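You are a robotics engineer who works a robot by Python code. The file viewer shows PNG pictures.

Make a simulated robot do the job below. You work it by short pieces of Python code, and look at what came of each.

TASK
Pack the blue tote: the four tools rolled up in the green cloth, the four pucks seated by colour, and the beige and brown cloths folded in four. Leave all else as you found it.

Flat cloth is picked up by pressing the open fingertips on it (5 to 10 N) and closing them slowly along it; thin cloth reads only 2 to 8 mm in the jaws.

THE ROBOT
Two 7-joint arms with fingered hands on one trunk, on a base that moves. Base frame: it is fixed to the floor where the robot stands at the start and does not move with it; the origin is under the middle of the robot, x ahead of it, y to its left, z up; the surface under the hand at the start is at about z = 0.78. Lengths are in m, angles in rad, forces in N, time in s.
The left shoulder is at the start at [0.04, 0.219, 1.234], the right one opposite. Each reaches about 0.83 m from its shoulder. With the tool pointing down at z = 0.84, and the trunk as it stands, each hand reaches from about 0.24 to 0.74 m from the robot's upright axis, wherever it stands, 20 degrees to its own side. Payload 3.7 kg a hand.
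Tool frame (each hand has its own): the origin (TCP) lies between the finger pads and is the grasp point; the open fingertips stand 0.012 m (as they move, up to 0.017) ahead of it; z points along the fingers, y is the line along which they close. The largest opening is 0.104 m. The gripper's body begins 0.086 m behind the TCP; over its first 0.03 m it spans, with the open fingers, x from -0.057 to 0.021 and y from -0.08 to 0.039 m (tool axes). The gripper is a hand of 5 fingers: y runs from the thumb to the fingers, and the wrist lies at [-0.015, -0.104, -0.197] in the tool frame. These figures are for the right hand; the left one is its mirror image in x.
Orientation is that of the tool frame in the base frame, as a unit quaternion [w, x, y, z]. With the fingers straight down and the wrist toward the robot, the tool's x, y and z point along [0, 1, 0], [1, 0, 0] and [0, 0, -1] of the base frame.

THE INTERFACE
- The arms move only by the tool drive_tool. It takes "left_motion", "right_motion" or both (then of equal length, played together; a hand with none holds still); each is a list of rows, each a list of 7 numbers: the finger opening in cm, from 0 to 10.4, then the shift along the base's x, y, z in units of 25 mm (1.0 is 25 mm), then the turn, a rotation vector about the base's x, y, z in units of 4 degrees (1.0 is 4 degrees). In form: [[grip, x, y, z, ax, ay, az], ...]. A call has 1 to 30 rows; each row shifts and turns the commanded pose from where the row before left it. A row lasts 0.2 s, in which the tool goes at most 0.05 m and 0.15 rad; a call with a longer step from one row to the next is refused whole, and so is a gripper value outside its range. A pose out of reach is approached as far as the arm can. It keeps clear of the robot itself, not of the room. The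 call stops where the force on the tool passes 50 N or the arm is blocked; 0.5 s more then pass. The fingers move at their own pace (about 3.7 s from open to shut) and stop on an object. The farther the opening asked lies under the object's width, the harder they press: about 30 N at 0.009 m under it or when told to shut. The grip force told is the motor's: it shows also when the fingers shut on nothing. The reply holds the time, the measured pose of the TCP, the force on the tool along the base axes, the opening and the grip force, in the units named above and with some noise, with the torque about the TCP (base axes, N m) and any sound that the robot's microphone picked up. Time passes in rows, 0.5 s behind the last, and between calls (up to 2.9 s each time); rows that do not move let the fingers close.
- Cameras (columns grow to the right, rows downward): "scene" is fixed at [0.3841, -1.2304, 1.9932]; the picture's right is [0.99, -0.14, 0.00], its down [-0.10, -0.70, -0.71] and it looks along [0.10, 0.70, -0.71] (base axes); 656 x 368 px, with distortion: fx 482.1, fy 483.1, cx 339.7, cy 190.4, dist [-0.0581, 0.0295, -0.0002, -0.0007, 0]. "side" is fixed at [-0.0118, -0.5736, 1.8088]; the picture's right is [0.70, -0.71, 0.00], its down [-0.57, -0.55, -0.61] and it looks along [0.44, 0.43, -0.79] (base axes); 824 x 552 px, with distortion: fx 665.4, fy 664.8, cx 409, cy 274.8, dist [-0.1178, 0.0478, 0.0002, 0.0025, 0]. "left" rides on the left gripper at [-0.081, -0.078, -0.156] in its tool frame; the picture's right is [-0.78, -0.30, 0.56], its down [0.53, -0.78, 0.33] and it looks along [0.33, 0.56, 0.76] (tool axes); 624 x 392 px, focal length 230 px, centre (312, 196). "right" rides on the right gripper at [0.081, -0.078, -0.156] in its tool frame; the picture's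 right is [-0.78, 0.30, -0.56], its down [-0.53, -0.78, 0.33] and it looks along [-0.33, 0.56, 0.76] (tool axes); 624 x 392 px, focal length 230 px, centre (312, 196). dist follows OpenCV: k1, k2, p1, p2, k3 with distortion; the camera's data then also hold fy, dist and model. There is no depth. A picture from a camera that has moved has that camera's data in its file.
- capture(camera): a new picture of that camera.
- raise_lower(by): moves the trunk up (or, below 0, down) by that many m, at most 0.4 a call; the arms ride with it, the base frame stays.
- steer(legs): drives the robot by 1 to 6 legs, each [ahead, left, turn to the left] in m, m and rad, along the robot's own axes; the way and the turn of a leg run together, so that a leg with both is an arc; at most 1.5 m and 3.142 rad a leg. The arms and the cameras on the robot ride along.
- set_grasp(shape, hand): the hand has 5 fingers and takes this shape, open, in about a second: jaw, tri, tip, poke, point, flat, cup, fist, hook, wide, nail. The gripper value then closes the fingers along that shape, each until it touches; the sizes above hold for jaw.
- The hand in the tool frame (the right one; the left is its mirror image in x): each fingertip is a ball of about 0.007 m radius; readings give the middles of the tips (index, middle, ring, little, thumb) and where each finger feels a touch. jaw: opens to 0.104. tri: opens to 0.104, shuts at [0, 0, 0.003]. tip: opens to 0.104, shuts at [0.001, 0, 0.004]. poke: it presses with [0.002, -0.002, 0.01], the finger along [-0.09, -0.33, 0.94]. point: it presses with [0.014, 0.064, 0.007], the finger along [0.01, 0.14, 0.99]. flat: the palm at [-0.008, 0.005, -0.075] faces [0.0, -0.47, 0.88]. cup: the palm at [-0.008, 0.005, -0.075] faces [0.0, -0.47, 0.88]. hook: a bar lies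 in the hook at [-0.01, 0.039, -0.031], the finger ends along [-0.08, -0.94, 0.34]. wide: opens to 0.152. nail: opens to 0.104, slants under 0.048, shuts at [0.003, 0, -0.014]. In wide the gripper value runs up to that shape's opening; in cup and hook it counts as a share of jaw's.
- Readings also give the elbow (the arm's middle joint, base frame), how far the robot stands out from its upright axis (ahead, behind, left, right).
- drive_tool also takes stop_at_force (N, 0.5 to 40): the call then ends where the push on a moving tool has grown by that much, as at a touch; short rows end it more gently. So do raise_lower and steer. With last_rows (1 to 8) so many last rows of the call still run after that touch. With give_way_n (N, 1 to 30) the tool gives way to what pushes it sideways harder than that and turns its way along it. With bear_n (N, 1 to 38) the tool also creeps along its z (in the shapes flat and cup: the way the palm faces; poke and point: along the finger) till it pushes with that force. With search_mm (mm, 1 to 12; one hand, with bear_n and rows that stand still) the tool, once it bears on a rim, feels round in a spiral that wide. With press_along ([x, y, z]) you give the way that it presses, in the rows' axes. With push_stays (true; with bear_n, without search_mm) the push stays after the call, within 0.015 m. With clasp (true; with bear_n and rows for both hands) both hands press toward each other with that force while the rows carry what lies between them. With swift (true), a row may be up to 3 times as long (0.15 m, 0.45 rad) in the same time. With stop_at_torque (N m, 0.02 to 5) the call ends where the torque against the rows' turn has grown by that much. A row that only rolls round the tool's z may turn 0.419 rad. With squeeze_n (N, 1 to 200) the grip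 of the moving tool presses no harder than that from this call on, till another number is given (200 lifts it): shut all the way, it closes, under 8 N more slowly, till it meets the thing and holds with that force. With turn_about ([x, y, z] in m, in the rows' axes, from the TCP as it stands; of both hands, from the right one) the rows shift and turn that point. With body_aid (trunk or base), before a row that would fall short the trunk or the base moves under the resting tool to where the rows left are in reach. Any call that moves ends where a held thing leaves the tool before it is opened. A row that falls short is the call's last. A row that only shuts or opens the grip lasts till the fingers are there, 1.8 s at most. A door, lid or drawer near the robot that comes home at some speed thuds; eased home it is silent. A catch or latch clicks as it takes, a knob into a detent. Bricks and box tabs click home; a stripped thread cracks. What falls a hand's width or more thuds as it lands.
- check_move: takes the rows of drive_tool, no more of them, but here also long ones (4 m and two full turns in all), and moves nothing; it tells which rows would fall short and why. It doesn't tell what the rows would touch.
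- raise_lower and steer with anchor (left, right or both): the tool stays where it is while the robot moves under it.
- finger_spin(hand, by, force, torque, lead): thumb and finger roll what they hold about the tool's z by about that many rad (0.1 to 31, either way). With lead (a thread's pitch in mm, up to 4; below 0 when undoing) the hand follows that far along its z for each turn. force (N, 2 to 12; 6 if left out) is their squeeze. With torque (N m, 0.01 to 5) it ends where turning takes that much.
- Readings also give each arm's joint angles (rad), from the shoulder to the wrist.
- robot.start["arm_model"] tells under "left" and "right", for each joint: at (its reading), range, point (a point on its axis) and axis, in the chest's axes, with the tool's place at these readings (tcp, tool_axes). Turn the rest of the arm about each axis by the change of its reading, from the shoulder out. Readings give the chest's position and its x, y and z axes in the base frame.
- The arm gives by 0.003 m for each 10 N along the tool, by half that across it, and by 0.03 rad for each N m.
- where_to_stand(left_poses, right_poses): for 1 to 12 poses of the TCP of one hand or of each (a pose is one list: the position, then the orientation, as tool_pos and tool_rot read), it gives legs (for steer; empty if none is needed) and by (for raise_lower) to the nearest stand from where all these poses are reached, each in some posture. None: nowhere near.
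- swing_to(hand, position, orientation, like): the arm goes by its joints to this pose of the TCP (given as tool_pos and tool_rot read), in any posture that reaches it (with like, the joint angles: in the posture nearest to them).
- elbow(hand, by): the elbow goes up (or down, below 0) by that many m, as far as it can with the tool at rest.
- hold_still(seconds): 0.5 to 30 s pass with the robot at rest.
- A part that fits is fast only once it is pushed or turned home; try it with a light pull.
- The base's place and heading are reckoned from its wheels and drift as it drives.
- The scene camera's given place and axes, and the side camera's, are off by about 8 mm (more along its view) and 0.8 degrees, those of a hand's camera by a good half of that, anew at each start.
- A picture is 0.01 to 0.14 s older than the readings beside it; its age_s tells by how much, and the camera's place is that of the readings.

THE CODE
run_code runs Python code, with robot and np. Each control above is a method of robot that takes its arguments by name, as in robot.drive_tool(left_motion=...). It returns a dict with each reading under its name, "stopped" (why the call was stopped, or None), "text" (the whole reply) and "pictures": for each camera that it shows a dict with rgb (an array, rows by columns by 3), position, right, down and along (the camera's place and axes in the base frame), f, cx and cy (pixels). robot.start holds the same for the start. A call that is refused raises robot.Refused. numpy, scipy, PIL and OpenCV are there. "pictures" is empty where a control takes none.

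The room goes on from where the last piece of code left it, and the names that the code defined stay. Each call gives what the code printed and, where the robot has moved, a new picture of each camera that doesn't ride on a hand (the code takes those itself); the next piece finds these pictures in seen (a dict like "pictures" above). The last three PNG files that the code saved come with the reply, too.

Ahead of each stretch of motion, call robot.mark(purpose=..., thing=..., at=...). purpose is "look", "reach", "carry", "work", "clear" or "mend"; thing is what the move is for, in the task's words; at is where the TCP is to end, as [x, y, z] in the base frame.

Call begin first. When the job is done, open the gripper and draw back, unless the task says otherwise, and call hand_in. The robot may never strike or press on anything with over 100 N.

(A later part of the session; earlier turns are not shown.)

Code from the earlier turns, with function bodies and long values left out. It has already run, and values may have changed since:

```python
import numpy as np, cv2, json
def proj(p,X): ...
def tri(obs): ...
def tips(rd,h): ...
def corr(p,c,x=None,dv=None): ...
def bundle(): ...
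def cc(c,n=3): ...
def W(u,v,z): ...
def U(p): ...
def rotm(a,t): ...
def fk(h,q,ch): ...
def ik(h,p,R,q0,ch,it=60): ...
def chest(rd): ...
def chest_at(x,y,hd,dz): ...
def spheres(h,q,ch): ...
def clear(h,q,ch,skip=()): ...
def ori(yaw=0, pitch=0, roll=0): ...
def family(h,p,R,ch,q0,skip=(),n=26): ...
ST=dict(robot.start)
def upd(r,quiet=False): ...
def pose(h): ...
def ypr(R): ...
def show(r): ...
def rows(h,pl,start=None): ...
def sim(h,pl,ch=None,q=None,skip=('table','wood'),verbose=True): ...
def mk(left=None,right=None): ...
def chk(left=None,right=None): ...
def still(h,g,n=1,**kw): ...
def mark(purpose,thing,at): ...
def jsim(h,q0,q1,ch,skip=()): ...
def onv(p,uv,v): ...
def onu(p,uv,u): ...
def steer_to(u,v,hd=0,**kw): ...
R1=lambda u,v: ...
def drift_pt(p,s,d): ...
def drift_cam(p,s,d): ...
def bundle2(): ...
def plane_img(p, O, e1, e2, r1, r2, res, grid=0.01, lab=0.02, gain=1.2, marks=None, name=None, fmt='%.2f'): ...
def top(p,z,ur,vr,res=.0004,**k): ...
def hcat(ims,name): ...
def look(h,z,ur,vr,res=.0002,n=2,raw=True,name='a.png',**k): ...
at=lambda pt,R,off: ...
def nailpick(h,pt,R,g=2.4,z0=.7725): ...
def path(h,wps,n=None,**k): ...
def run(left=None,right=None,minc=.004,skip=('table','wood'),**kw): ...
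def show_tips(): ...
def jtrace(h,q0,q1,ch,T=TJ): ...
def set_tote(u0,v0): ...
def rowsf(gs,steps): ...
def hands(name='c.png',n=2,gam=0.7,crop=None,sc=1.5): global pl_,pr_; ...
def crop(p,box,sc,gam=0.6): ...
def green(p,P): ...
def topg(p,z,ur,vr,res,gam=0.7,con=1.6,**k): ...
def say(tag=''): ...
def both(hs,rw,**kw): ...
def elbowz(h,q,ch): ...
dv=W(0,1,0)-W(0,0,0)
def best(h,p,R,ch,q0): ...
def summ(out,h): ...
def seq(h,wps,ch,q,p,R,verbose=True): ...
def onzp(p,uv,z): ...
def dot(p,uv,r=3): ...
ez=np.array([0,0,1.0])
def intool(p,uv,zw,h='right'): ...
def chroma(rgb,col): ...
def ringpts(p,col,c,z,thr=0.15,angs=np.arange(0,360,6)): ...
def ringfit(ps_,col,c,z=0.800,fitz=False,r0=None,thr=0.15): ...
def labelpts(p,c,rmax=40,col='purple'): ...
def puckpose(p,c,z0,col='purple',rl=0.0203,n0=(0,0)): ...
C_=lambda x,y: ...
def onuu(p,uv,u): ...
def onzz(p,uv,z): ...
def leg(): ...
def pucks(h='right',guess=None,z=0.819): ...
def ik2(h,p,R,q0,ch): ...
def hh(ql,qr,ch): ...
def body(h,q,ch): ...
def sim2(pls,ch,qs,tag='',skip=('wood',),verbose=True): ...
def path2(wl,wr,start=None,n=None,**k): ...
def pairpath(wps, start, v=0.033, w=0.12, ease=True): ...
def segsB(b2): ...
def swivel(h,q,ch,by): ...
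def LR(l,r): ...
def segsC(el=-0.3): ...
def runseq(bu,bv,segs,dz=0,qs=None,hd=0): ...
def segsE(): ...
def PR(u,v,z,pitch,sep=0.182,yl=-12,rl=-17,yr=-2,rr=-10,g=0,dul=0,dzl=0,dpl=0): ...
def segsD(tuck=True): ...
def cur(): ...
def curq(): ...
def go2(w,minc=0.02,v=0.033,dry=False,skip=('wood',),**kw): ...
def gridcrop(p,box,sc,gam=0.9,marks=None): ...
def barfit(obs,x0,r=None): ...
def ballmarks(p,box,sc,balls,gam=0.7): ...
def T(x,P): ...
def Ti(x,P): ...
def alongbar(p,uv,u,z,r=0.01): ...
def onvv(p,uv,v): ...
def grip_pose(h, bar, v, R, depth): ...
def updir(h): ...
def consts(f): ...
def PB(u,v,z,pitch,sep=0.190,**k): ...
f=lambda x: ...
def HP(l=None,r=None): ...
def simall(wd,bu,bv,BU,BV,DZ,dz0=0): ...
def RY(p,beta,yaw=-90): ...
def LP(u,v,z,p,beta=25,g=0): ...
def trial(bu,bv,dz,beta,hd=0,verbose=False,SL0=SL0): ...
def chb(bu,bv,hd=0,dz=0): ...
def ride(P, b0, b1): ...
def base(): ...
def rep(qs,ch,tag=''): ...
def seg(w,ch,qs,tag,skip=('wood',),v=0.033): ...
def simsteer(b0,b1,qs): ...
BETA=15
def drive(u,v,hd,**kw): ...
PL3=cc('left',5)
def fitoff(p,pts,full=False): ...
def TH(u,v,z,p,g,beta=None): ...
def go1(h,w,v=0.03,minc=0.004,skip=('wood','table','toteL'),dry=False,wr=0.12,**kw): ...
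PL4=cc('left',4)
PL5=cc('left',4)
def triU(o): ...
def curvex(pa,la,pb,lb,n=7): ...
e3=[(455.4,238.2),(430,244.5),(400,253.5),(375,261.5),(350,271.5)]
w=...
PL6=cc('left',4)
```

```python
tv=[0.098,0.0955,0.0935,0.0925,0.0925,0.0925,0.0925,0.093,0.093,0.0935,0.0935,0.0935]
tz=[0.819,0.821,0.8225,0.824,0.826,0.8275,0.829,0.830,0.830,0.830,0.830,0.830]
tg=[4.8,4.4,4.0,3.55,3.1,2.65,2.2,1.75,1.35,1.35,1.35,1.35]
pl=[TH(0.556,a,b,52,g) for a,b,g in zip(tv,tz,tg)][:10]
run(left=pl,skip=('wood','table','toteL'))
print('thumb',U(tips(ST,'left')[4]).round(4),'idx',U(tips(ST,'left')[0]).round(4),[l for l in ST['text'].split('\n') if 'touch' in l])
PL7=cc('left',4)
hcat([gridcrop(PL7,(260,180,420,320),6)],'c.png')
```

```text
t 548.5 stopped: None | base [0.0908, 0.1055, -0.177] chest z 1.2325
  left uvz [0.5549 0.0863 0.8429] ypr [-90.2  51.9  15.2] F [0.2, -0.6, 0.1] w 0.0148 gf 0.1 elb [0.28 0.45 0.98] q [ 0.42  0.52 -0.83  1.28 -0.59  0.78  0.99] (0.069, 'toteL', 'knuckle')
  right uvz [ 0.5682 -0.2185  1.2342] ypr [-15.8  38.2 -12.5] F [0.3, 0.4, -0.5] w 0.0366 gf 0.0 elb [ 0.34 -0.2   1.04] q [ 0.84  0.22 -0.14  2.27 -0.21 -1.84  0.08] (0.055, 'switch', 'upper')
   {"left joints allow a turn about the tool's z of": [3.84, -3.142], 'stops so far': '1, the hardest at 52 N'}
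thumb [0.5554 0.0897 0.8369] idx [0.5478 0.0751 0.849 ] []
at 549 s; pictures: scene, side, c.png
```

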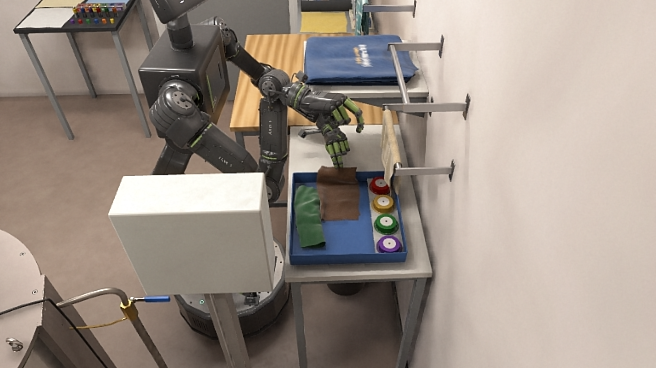

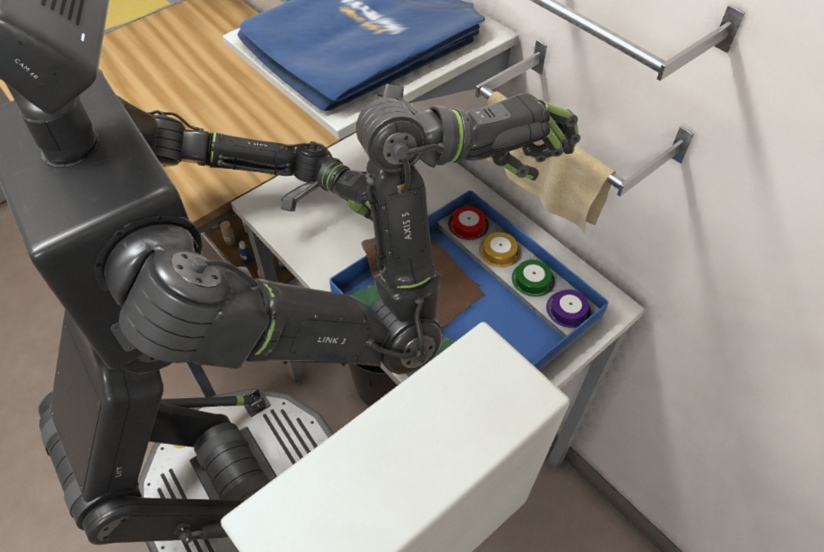

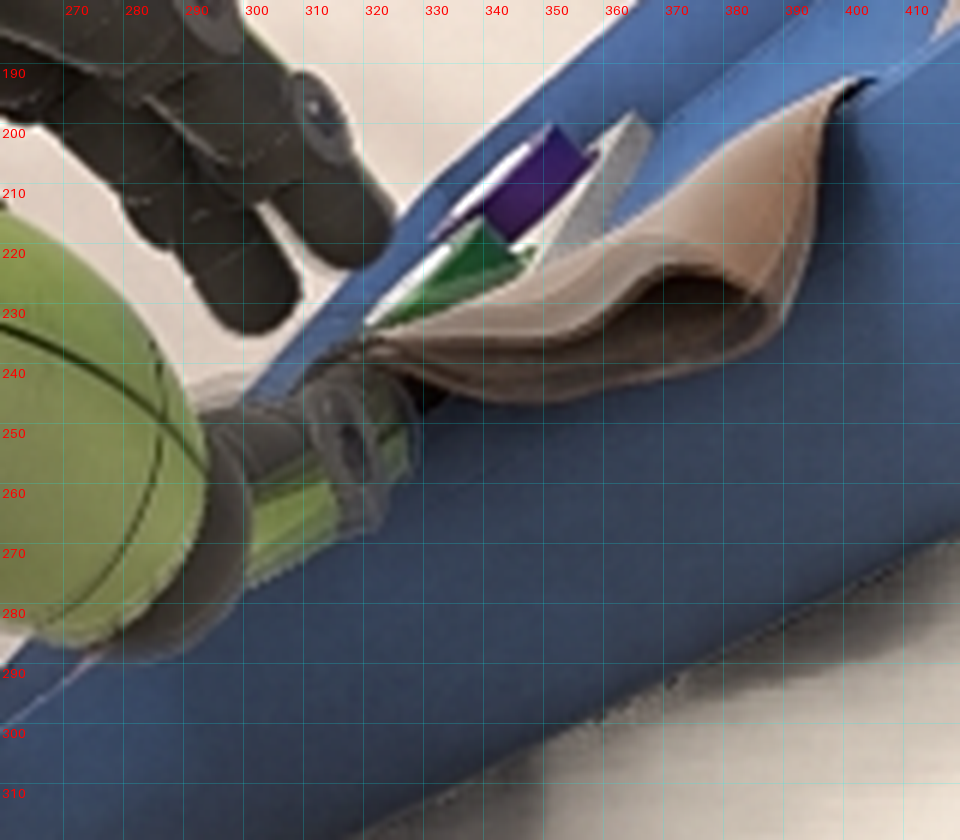

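```python
r=robot.capture(camera='left'); print([k for k in r.keys()][:40])
PL7=cc('left',4)
print(r.get('left_fingertips'), r.get('left_grip_width'), ST['left_fingertips'], r.get('t'))
P,R=pose('left')
th=np.array((r.get('left_fingertips') or ST['left_fingertips'])[4])
for s_ in (0,0.005,0.01,0.015,0.02,0.025):
    X=P+R@(th+np.array([0,0.009-0.4*s_,-s_]))
    print(s_,np.ravel(proj(PL7,X)).round(1),U(X).round(4))
print(np.ravel(proj(PL7,P+R@th)))
q=cc('scene',6)
hcat([gridcrop(PL7,(280,200,400,290),9),crop(q,(305,145,375,195),11)],'c.png')
```

```text
['stopped', 'text', 'taken', 'pictures']
None None [[-0.0081, 0.0118, 0.0031], [0.0092, 0.0122, 0.0026], [0.0254, -0.0065, -0.0569], [0.0353, -0.0094, -0.0631], [0.0002, -0.0068, 0.0011]] None
0 [311.6 233.7] [0.5554 0.0842 0.844 ]
0.005 [308.9 234.6] [0.5541 0.0892 0.8454]
0.01 [306.  235.6] [0.5528 0.0943 0.8468]
0.015 [302.9 236.6] [0.5515 0.0993 0.8482]
0.02 [299.7 237.7] [0.5502 0.1043 0.8496]
0.025 [296.3 238.9] [0.5489 0.1094 0.851 ]
[315.0195 243.5399]
at 549 s; pictures: c.png
```

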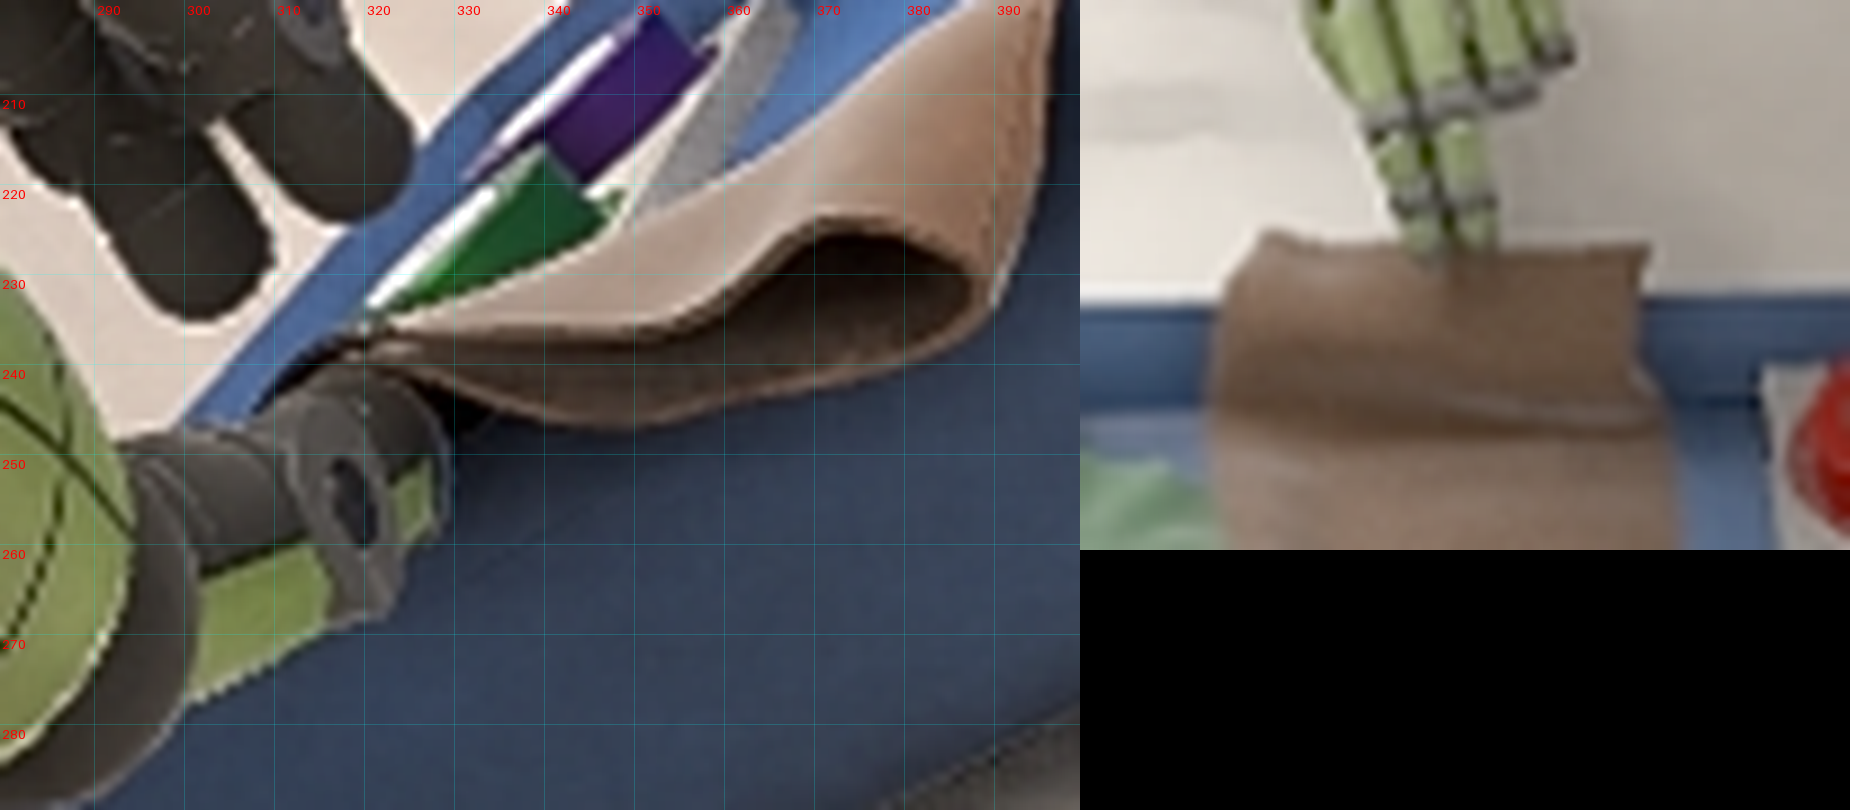

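```python
q=cc('scene',16); sd=cc('side',8)
g=q['rgb'].astype(float).mean(2)
def rowedge(col,r0,r1):
    c=g[r0:r1,col]; hi=c[:2].mean(); 
    k=np.argmax(c<hi-25); lo=c[k+1:k+3].mean()
    return r0+k-1+ (np.clip((c[k-1:k+2]-lo)/(hi-lo),0,1)).sum()
for col in (308,312,315,360,364,368): print('rim',col,round(rowedge(col,165,180),2),onzp(q,(col,rowedge(col,165,180)),0.831).round(4))
for col in (320,322,325,328,331,346,349,352,355): 
    e=rowedge(col,160,178); print('edge',col,round(e,2),onzp(q,(col,e),0.831).round(4),onzp(q,(col,e),0.845).round(4))
for uv in [(317,237.5),(330,236.5),(350,236),(372,224),(389,233)]:
    print(uv,[onvv(PL7,uv,v).round(4) for v in (0.09,0.10,0.11)])
for uv in [(317,239),(330,243),(350,246.5),(372,243)]:
    print('low',uv,[onvv(PL7,uv,v).round(4) for v in (0.09,0.10,0.11)])
print('rim in PL7',onvv(PL7,(410,188),0.085))
hcat([gridcrop(sd,(345,210,445,290),9),gridcrop(q,(305,150,375,195),12)],'c.png')
```

```text
rim 308 172.52 [0.4516 0.071  0.831 ]
rim 312 172.49 [0.4657 0.0707 0.831 ]
rim 315 172.42 [0.4762 0.0707 0.831 ]
rim 360 171.57 [0.6352 0.07   0.831 ]
rim 364 171.42 [0.6494 0.0703 0.831 ]
rim 368 171.51 [0.6635 0.0694 0.831 ]
edge 320 168.16 [0.4944 0.0925 0.831 ] [0.4941 0.0769 0.845 ]
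edge 322 165.81 [0.5018 0.1048 0.831 ] [0.5015 0.089  0.845 ]
edge 325 166.65 [0.5124 0.1    0.831 ] [0.5119 0.0842 0.845 ]
edge 328 167.14 [0.523 0.097 0.831] [0.5224 0.0814 0.845 ]
edge 331 166.99 [0.5337 0.0975 0.831 ] [0.533  0.0818 0.845 ]
edge 346 167.53 [0.587  0.0929 0.831 ] [0.5856 0.0772 0.845 ]
edge 349 167.49 [0.5977 0.0928 0.831 ] [0.5962 0.0771 0.845 ]
edge 352 167.3 [0.6085 0.0934 0.831 ] [0.6068 0.0778 0.845 ]
edge 355 167.2 [0.6192 0.0936 0.831 ] [0.6175 0.078  0.845 ]
(317, 237.5) [array([0.5496, 0.09  , 0.8396]), array([0.542 , 0.1   , 0.8411]), array([0.5343, 0.11  , 0.8425])]
(330, 236.5) [array([0.5401, 0.09  , 0.834 ]), array([0.5331, 0.1   , 0.8358]), array([0.5261, 0.11  , 0.8376])]
(350, 236) [array([0.527 , 0.09  , 0.8252]), array([0.5209, 0.1   , 0.8277]), array([0.5148, 0.11  , 0.8301])]
(372, 224) [array([0.5076, 0.09  , 0.8228]), array([0.5029, 0.1   , 0.8254]), array([0.4982, 0.11  , 0.828 ])]
(389, 233) [array([0.5032, 0.09  , 0.8112]), array([0.4988, 0.1   , 0.8146]), array([0.4944, 0.11  , 0.818 ])]
low (317, 239) [array([0.5506, 0.09  , 0.8387]), array([0.5429, 0.1   , 0.8403]), array([0.5352, 0.11  , 0.8418])]
low (330, 243) [array([0.5443, 0.09  , 0.8301]), array([0.537 , 0.1   , 0.8322]), array([0.5297, 0.11  , 0.8343])]
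low (350, 246.5) [array([0.5333, 0.09  , 0.819 ]), array([0.5268, 0.1   , 0.8218]), array([0.5202, 0.11  , 0.8247])]
low (372, 243) [array([0.5179, 0.09  , 0.812 ]), array([0.5125, 0.1   , 0.8153]), array([0.507 , 0.11  , 0.8187])]
rim in PL7 [0.4739 0.085  0.8257]
at 549 s; pictures: c.png
```

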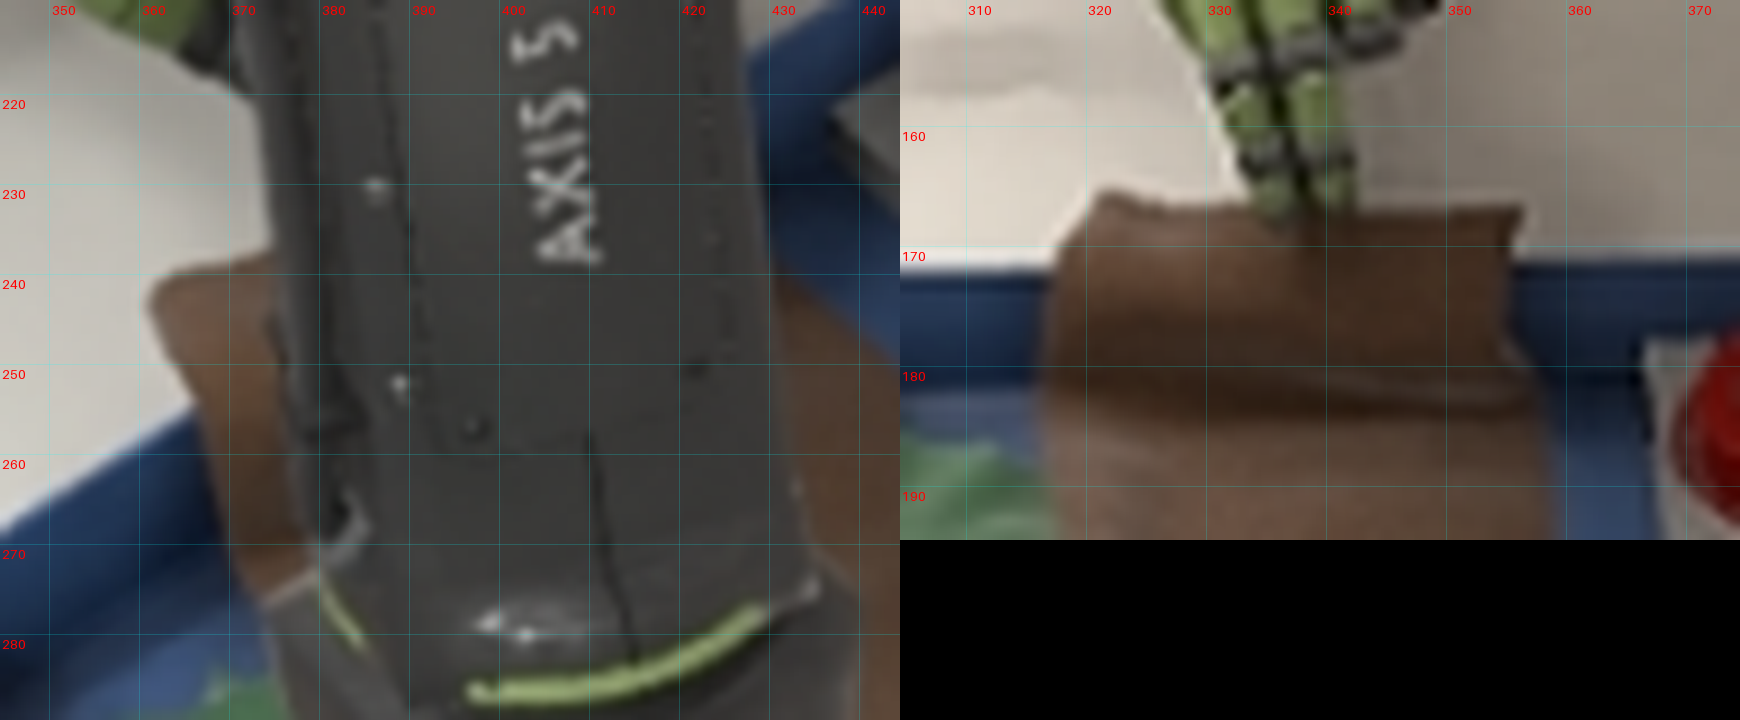

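```python
Z=np.zeros(3)
st=[0.0015*dv-0.002*ez,0.001*dv-0.0015*ez,Z,Z,Z,Z]+[0.003*dv+0.002*ez]*5
both(['left'],rowsf([0]*len(st),st),squeeze_n=13)
say()
PL8=cc('left',4);q=cc('scene',6)
hcat([gridcrop(PL8,(280,195,410,300),8),gridcrop(q,(305,145,375,195),12)],'c.png')
```

```text
t 551.5 stopped: None | base [0.0908, 0.1055, -0.177] chest z 1.2325
  left uvz [0.5547 0.1041 0.8488] ypr [-90.2  51.9  15.2] F [0.1, -0.3, 0.0] w 0.0 gf 12.6 elb [0.28 0.47 0.99] q [ 0.41  0.56 -0.82  1.31 -0.58  0.8   1.  ] (0.086, 'toteL', 'knuckle')
  right uvz [ 0.5683 -0.2185  1.2342] ypr [-15.8  38.2 -12.5] F [0.4, 0.2, -0.6] w 0.0366 gf 0.1 elb [ 0.34 -0.2   1.04] q [ 0.84  0.22 -0.14  2.27 -0.21 -1.84  0.08] (0.055, 'switch', 'upper')
   {"left joints allow a turn about the tool's z of": [3.84, -3.491], 'stops so far': '1, the hardest at 52 N'}
 left w 0.0 gf 12.6 [[-0.0083, 0.0017, 0.0039], [0.0096, 0.0034, 0.0044], [0.0009, -0.0083, 0.0039]]
 right w 0.0366 gf 0.1 [[0.0095, 0.0261, 0.004], [-0.0099, 0.0258, 0.0035], [0.0003, -0.0262, 0.003]]
at 553 s; pictures: scene, side, c.png
```

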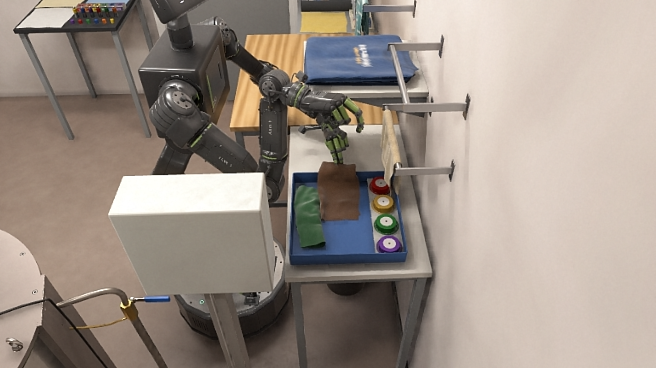

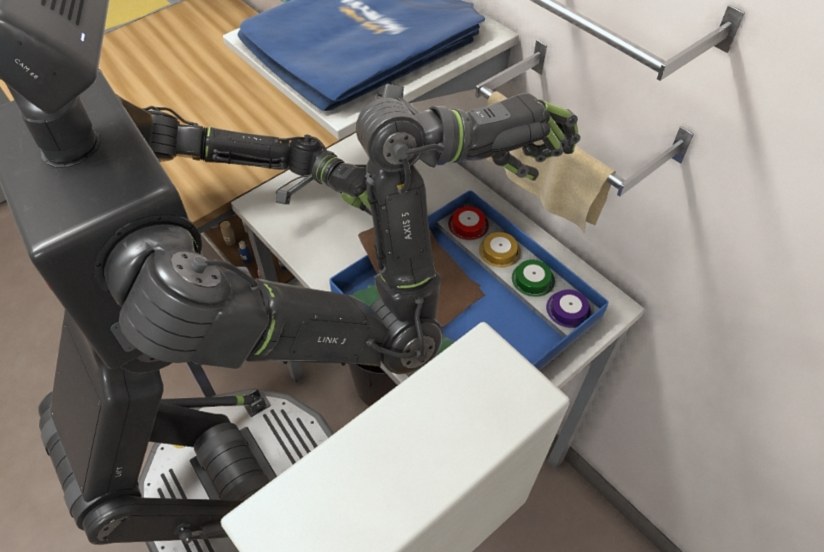

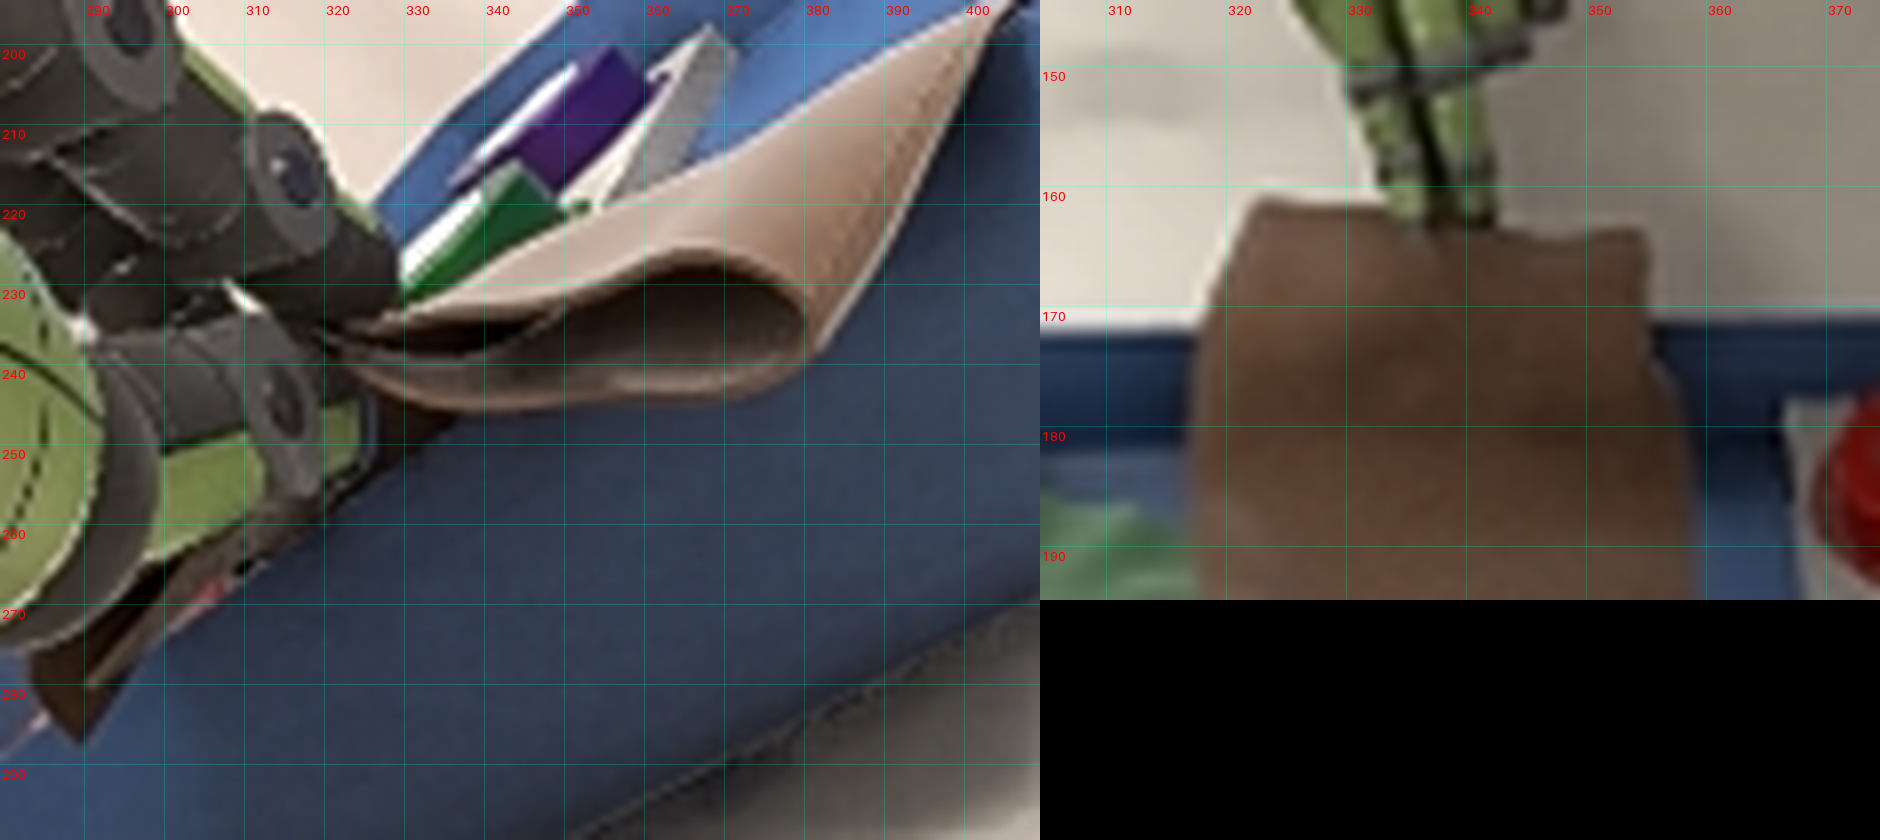

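```python
w=[LP(0.557,0.085,0.885,52,BETA),LP(0.563,0.015,0.955,56,BETA),LP(0.572,-0.06,1.005,59,BETA),LP(0.577,-0.115,1.022,58,BETA)]
mark('work','brown cloth',w[-1][0])
go1('left',w,v=0.013,skip=('wood',),minc=0.015)
say()
PL9=cc('left',3);q=cc('scene',5);sd=cc('side',3)
hcat([crop(PL9,(150,100,624,392),2.2),gridcrop(q,(280,110,410,270),5)],'c.png')
```

```text
sim 28 hh (0.149, 'knuckle', 'elbow', 26)
     l (0.045, 'shelf', 'wrist', 26) err 0.000 body 0.129 lim 0.62 elb [0.38 0.35 1.03] [ 0.82  0.22 -1.09  1.39 -0.69  0.31  1.38]
     r (0.053, 'switch', 'upper', 0) err 0.000 body 0.142 lim 0.18 elb [ 0.33 -0.2   1.04] [ 0.84  0.22 -0.13  2.26 -0.21 -1.83  0.08]
t 559.7 stopped: None | base [0.0908, 0.1055, -0.177] chest z 1.2323
  left uvz [ 0.5772 -0.1155  1.0219] ypr [-89.8  58.4  14.8] F [0.2, -0.5, -0.1] w 0.0 gf 13.6 elb [0.38 0.35 1.02] q [ 0.81  0.22 -1.09  1.4  -0.68  0.3   1.38] (0.045, 'shelf', 'wrist')
  right uvz [ 0.5681 -0.2196  1.2341] ypr [-15.7  38.1 -12.3] F [0.2, -0.1, -0.5] w 0.0366 gf 0.0 elb [ 0.34 -0.2   1.04] q [ 0.85  0.22 -0.14  2.27 -0.21 -1.84  0.08] (0.054, 'switch', 'upper')
   {"left joints allow a turn about the tool's z of": [4.538, -2.094], 'stops so far': '1, the hardest at 52 N'}
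 left w 0.0 gf 13.6 [[-0.0083, 0.0017, 0.0039], [0.0096, 0.0034, 0.0044], [0.0009, -0.0083, 0.0039]]
 right w 0.0366 gf 0.0 [[0.0095, 0.0261, 0.004], [-0.0099, 0.0258, 0.0035], [0.0003, -0.0262, 0.003]]
at 560 s; pictures: scene, side, c.png
```

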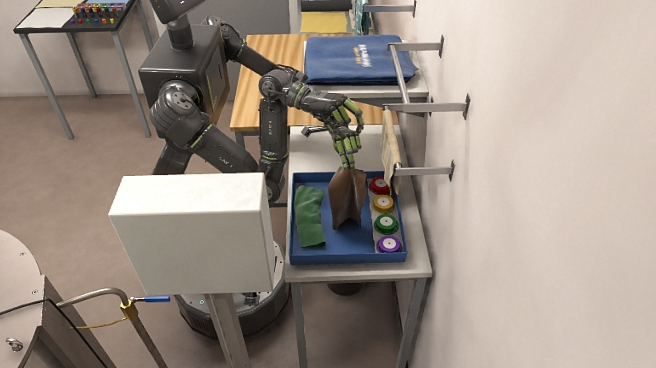

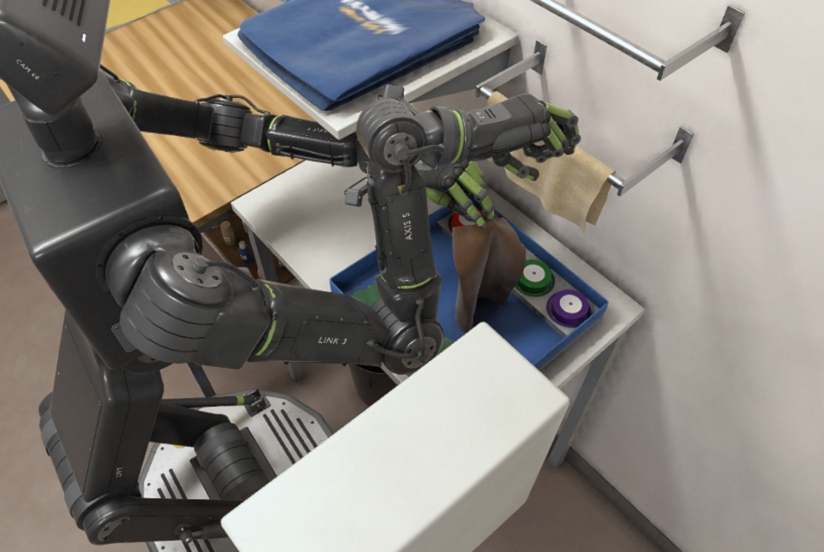

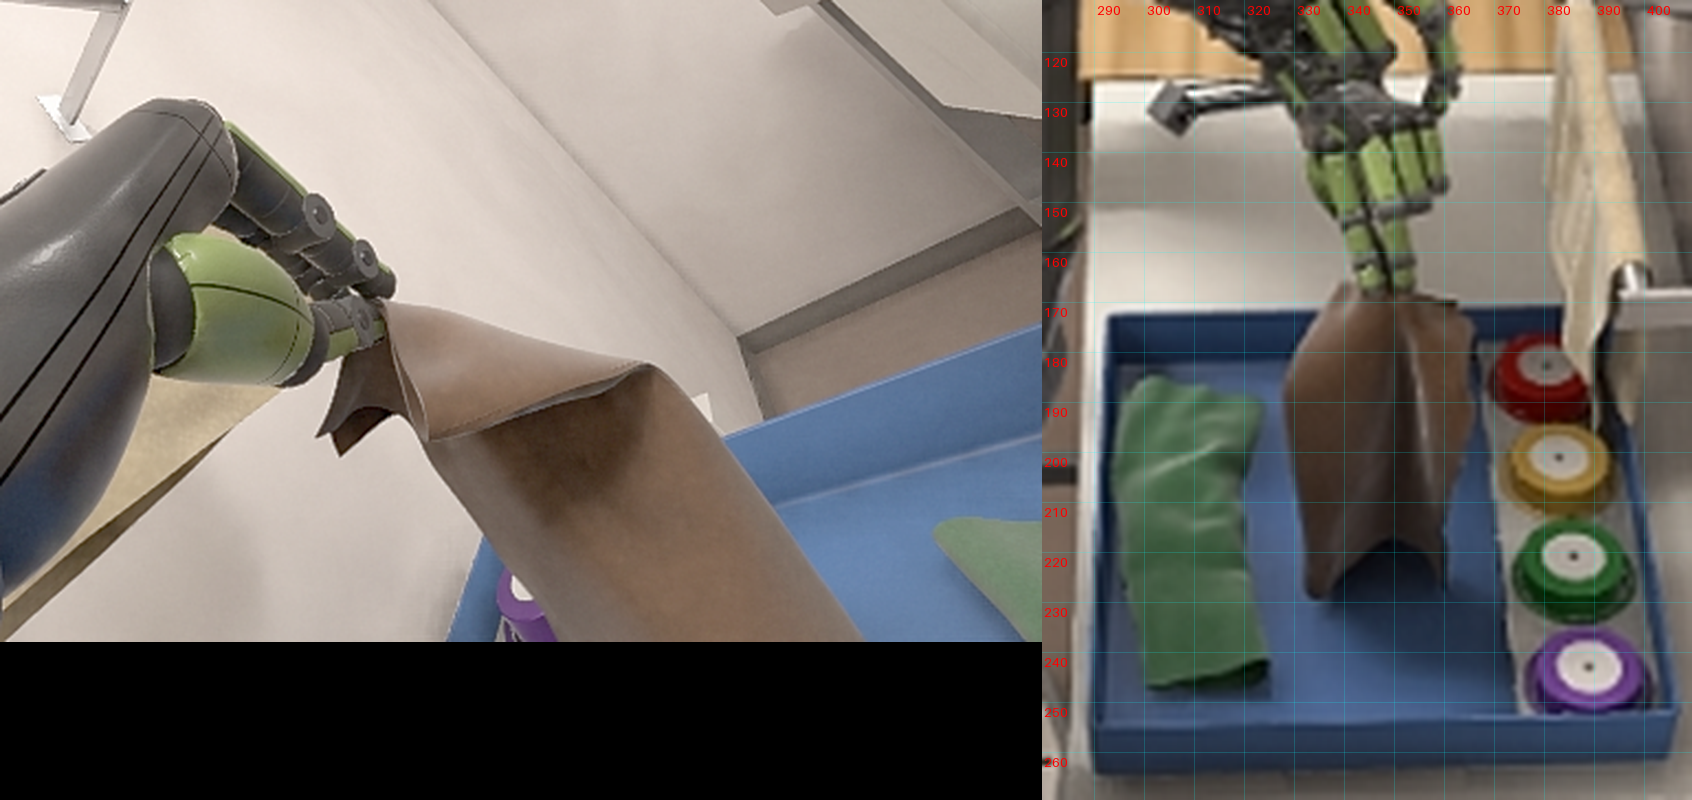

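```python
q=cc('scene',8);sd=cc('side',6)
hcat([gridcrop(sd,(435,195,545,345),6.5,gam=0.6),gridcrop(q,(315,155,380,245),10.5,gam=0.6)],'c.png')
```

```text
at 560 s; pictures: c.png
```

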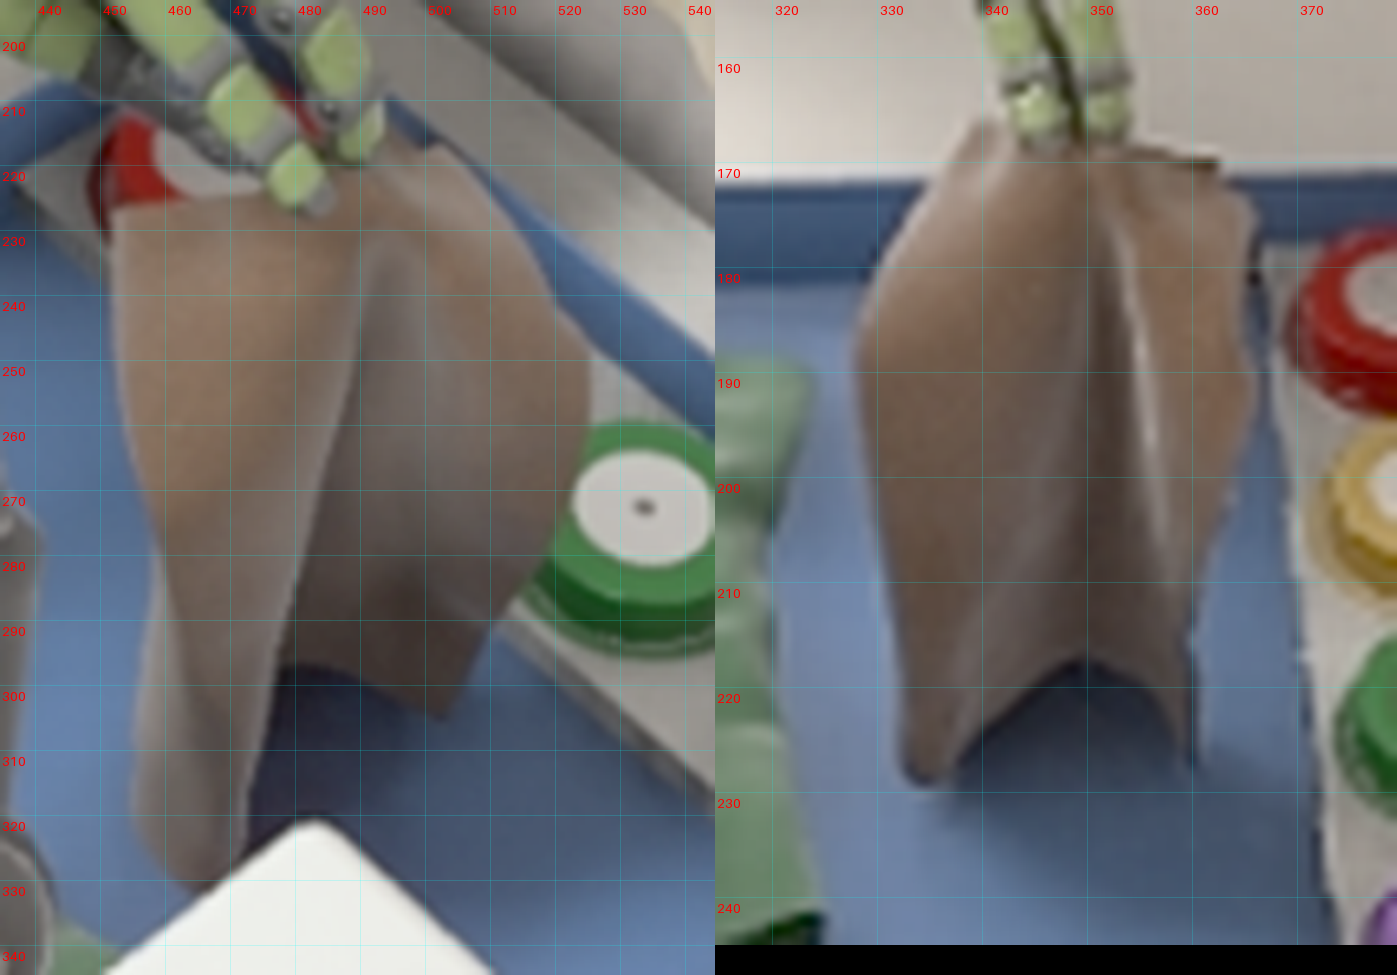

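```python
print('far',triU([(sd,(503,304.5)),(q,(359.7,228))]))
print('near',triU([(sd,(466,332)),(q,(334.5,229.5))]))
print('mid',triU([(sd,(481,297)),(q,(349,217.5))]))
print('index tip',triU([(sd,(482,224)),(q,(345,167))]), U(tips(ST,'left')[0]).round(4))
print('top near corner',triU([(sd,(452,227)),(q,(340,166))]))
print('green dot',triU([(sd,(533.7,272.7)),(q,(385.8,220.8))]))
```

```text
far (array([ 0.6179, -0.1585,  0.7937]), [0.0017, 0.0017])
near (array([ 0.5354, -0.1477,  0.7748]), [0.0003, 0.0003])
mid (array([ 0.5847, -0.1311,  0.817 ]), [0.0029, 0.0029])
index tip (array([ 0.5651, -0.1268,  1.0311]), [0.001, 0.001]) [ 0.5702 -0.1215  1.0203]
top near corner (array([ 0.5537, -0.074 ,  0.9878]), [0.0004, 0.0004])
green dot (array([ 0.7008, -0.1542,  0.8183]), [0.0, 0.0])
at 560 s; pictures: none, as the robot has not moved
```

```python
w=[LP(0.577,-0.095,1.030,62,BETA),LP(0.577,-0.062,1.026,63,BETA),LP(0.577,-0.066,1.008,61,BETA),LP(0.577,-0.105,0.990,57,BETA),LP(0.577,-0.16,0.975,52,BETA),LP(0.577,-0.212,0.958,47,BETA)]
go1('left',w,v=0.010,skip=('wood',),minc=0.015)
say()
PL9=cc('left',3);q=cc('scene',5);sd=cc('side',3)
hcat([crop(PL9,(150,100,624,392),1.6),gridcrop(q,(300,160,400,260),6,gam=0.6),gridcrop(sd,(430,230,570,380),4,gam=0.6)],'c.png')
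```

```text
sim 29 hh (0.103, 'cam', 'upper', 28)
     l (0.042, 'brk1', 'hand', 7) err 0.000 body 0.107 lim 0.32 elb [0.39 0.25 1.05] [ 0.94 -0.08 -1.26  0.98 -0.75  0.26  1.4 ]
     r (0.052, 'switch', 'upper', 0) err 0.000 body 0.142 lim 0.18 elb [ 0.34 -0.2   1.04] [ 0.84  0.22 -0.13  2.26 -0.21 -1.83  0.08]
t 566.0 stopped: None | base [0.0908, 0.1055, -0.177] chest z 1.2327
  left uvz [ 0.5771 -0.2113  0.9579] ypr [-90.2  47.1  15.1] F [0.1, 0.1, -0.2] w 0.0 gf 12.7 elb [0.4  0.26 1.06] q [ 0.96 -0.06 -1.32  1.01 -0.59  0.23  1.3 ] (0.037, 'shelf', 'upper')
  right uvz [ 0.5684 -0.22    1.2336] ypr [-15.7  38.1 -12.3] F [0.1, -0.1, -0.5] w 0.0366 gf 0.1 elb [ 0.34 -0.2   1.04] q [ 0.84  0.22 -0.14  2.27 -0.22 -1.84  0.08] (0.053, 'switch', 'upper')
   {"left joints allow a turn about the tool's z of": [0.873, -1.222], 'stops so far': '1, the hardest at 52 N'}
 left w 0.0 gf 12.7 [[-0.0083, 0.0017, 0.0039], [0.0096, 0.0034, 0.0044], [0.0009, -0.0083, 0.0039]]
 right w 0.0366 gf 0.1 [[0.0095, 0.0261, 0.004], [-0.0099, 0.0258, 0.0035], [0.0003, -0.0262, 0.003]]
at 567 s; pictures: scene, side, c.png
```

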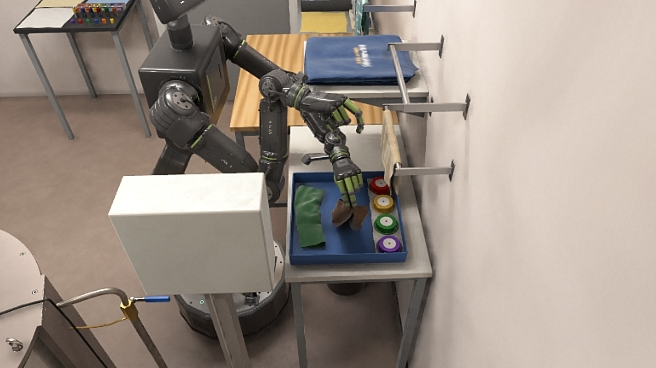

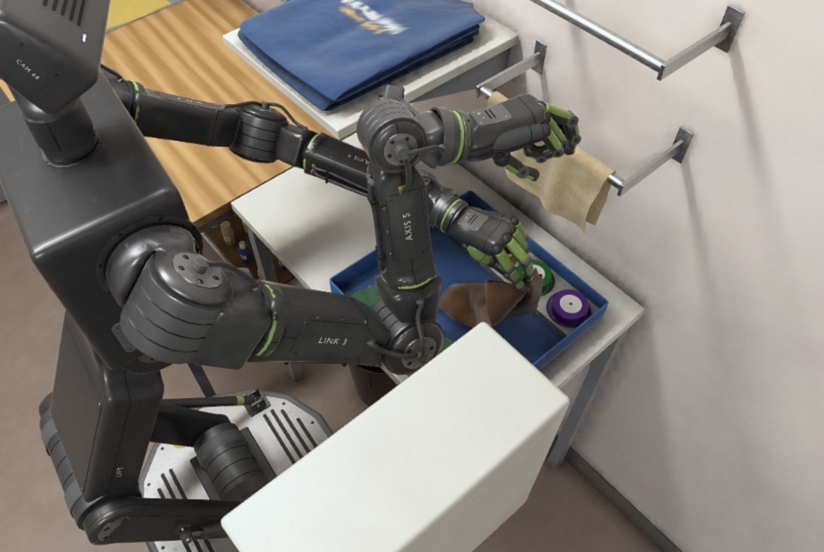

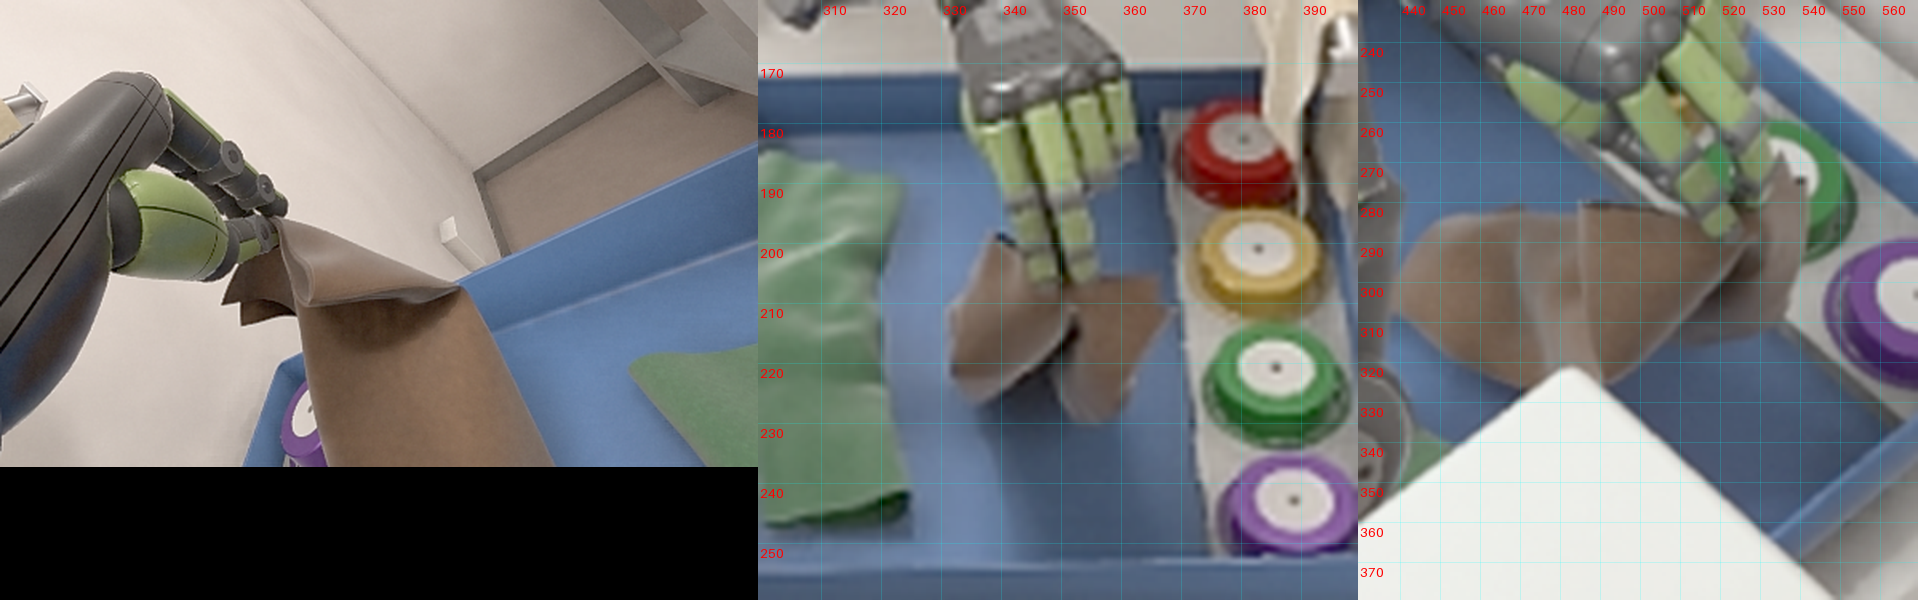

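```python
q=cc('scene',10);sd=cc('side',10);PL9=cc('left',4)
hcat([gridcrop(sd,(432,255,552,340),9,gam=0.55),gridcrop(q,(322,190,378,240),15,gam=0.55)],'c.png')
hcat([crop(PL9,(0,0,624,392),2.5)],'d.png')
for uv in [(439,297),(445,287),(456,282),(466,282),(455,317),(470,324)]: print(uv,onzp(sd,uv,0.787).round(3))
```

```text
(439, 297) [ 0.544 -0.064  0.787]
(445, 287) [ 0.569 -0.054  0.787]
(456, 282) [ 0.593 -0.059  0.787]
(466, 282) [ 0.607 -0.072  0.787]
(455, 317) [ 0.536 -0.116  0.787]
(470, 324) [ 0.547 -0.145  0.787]
at 567 s; pictures: c.png, d.png
```

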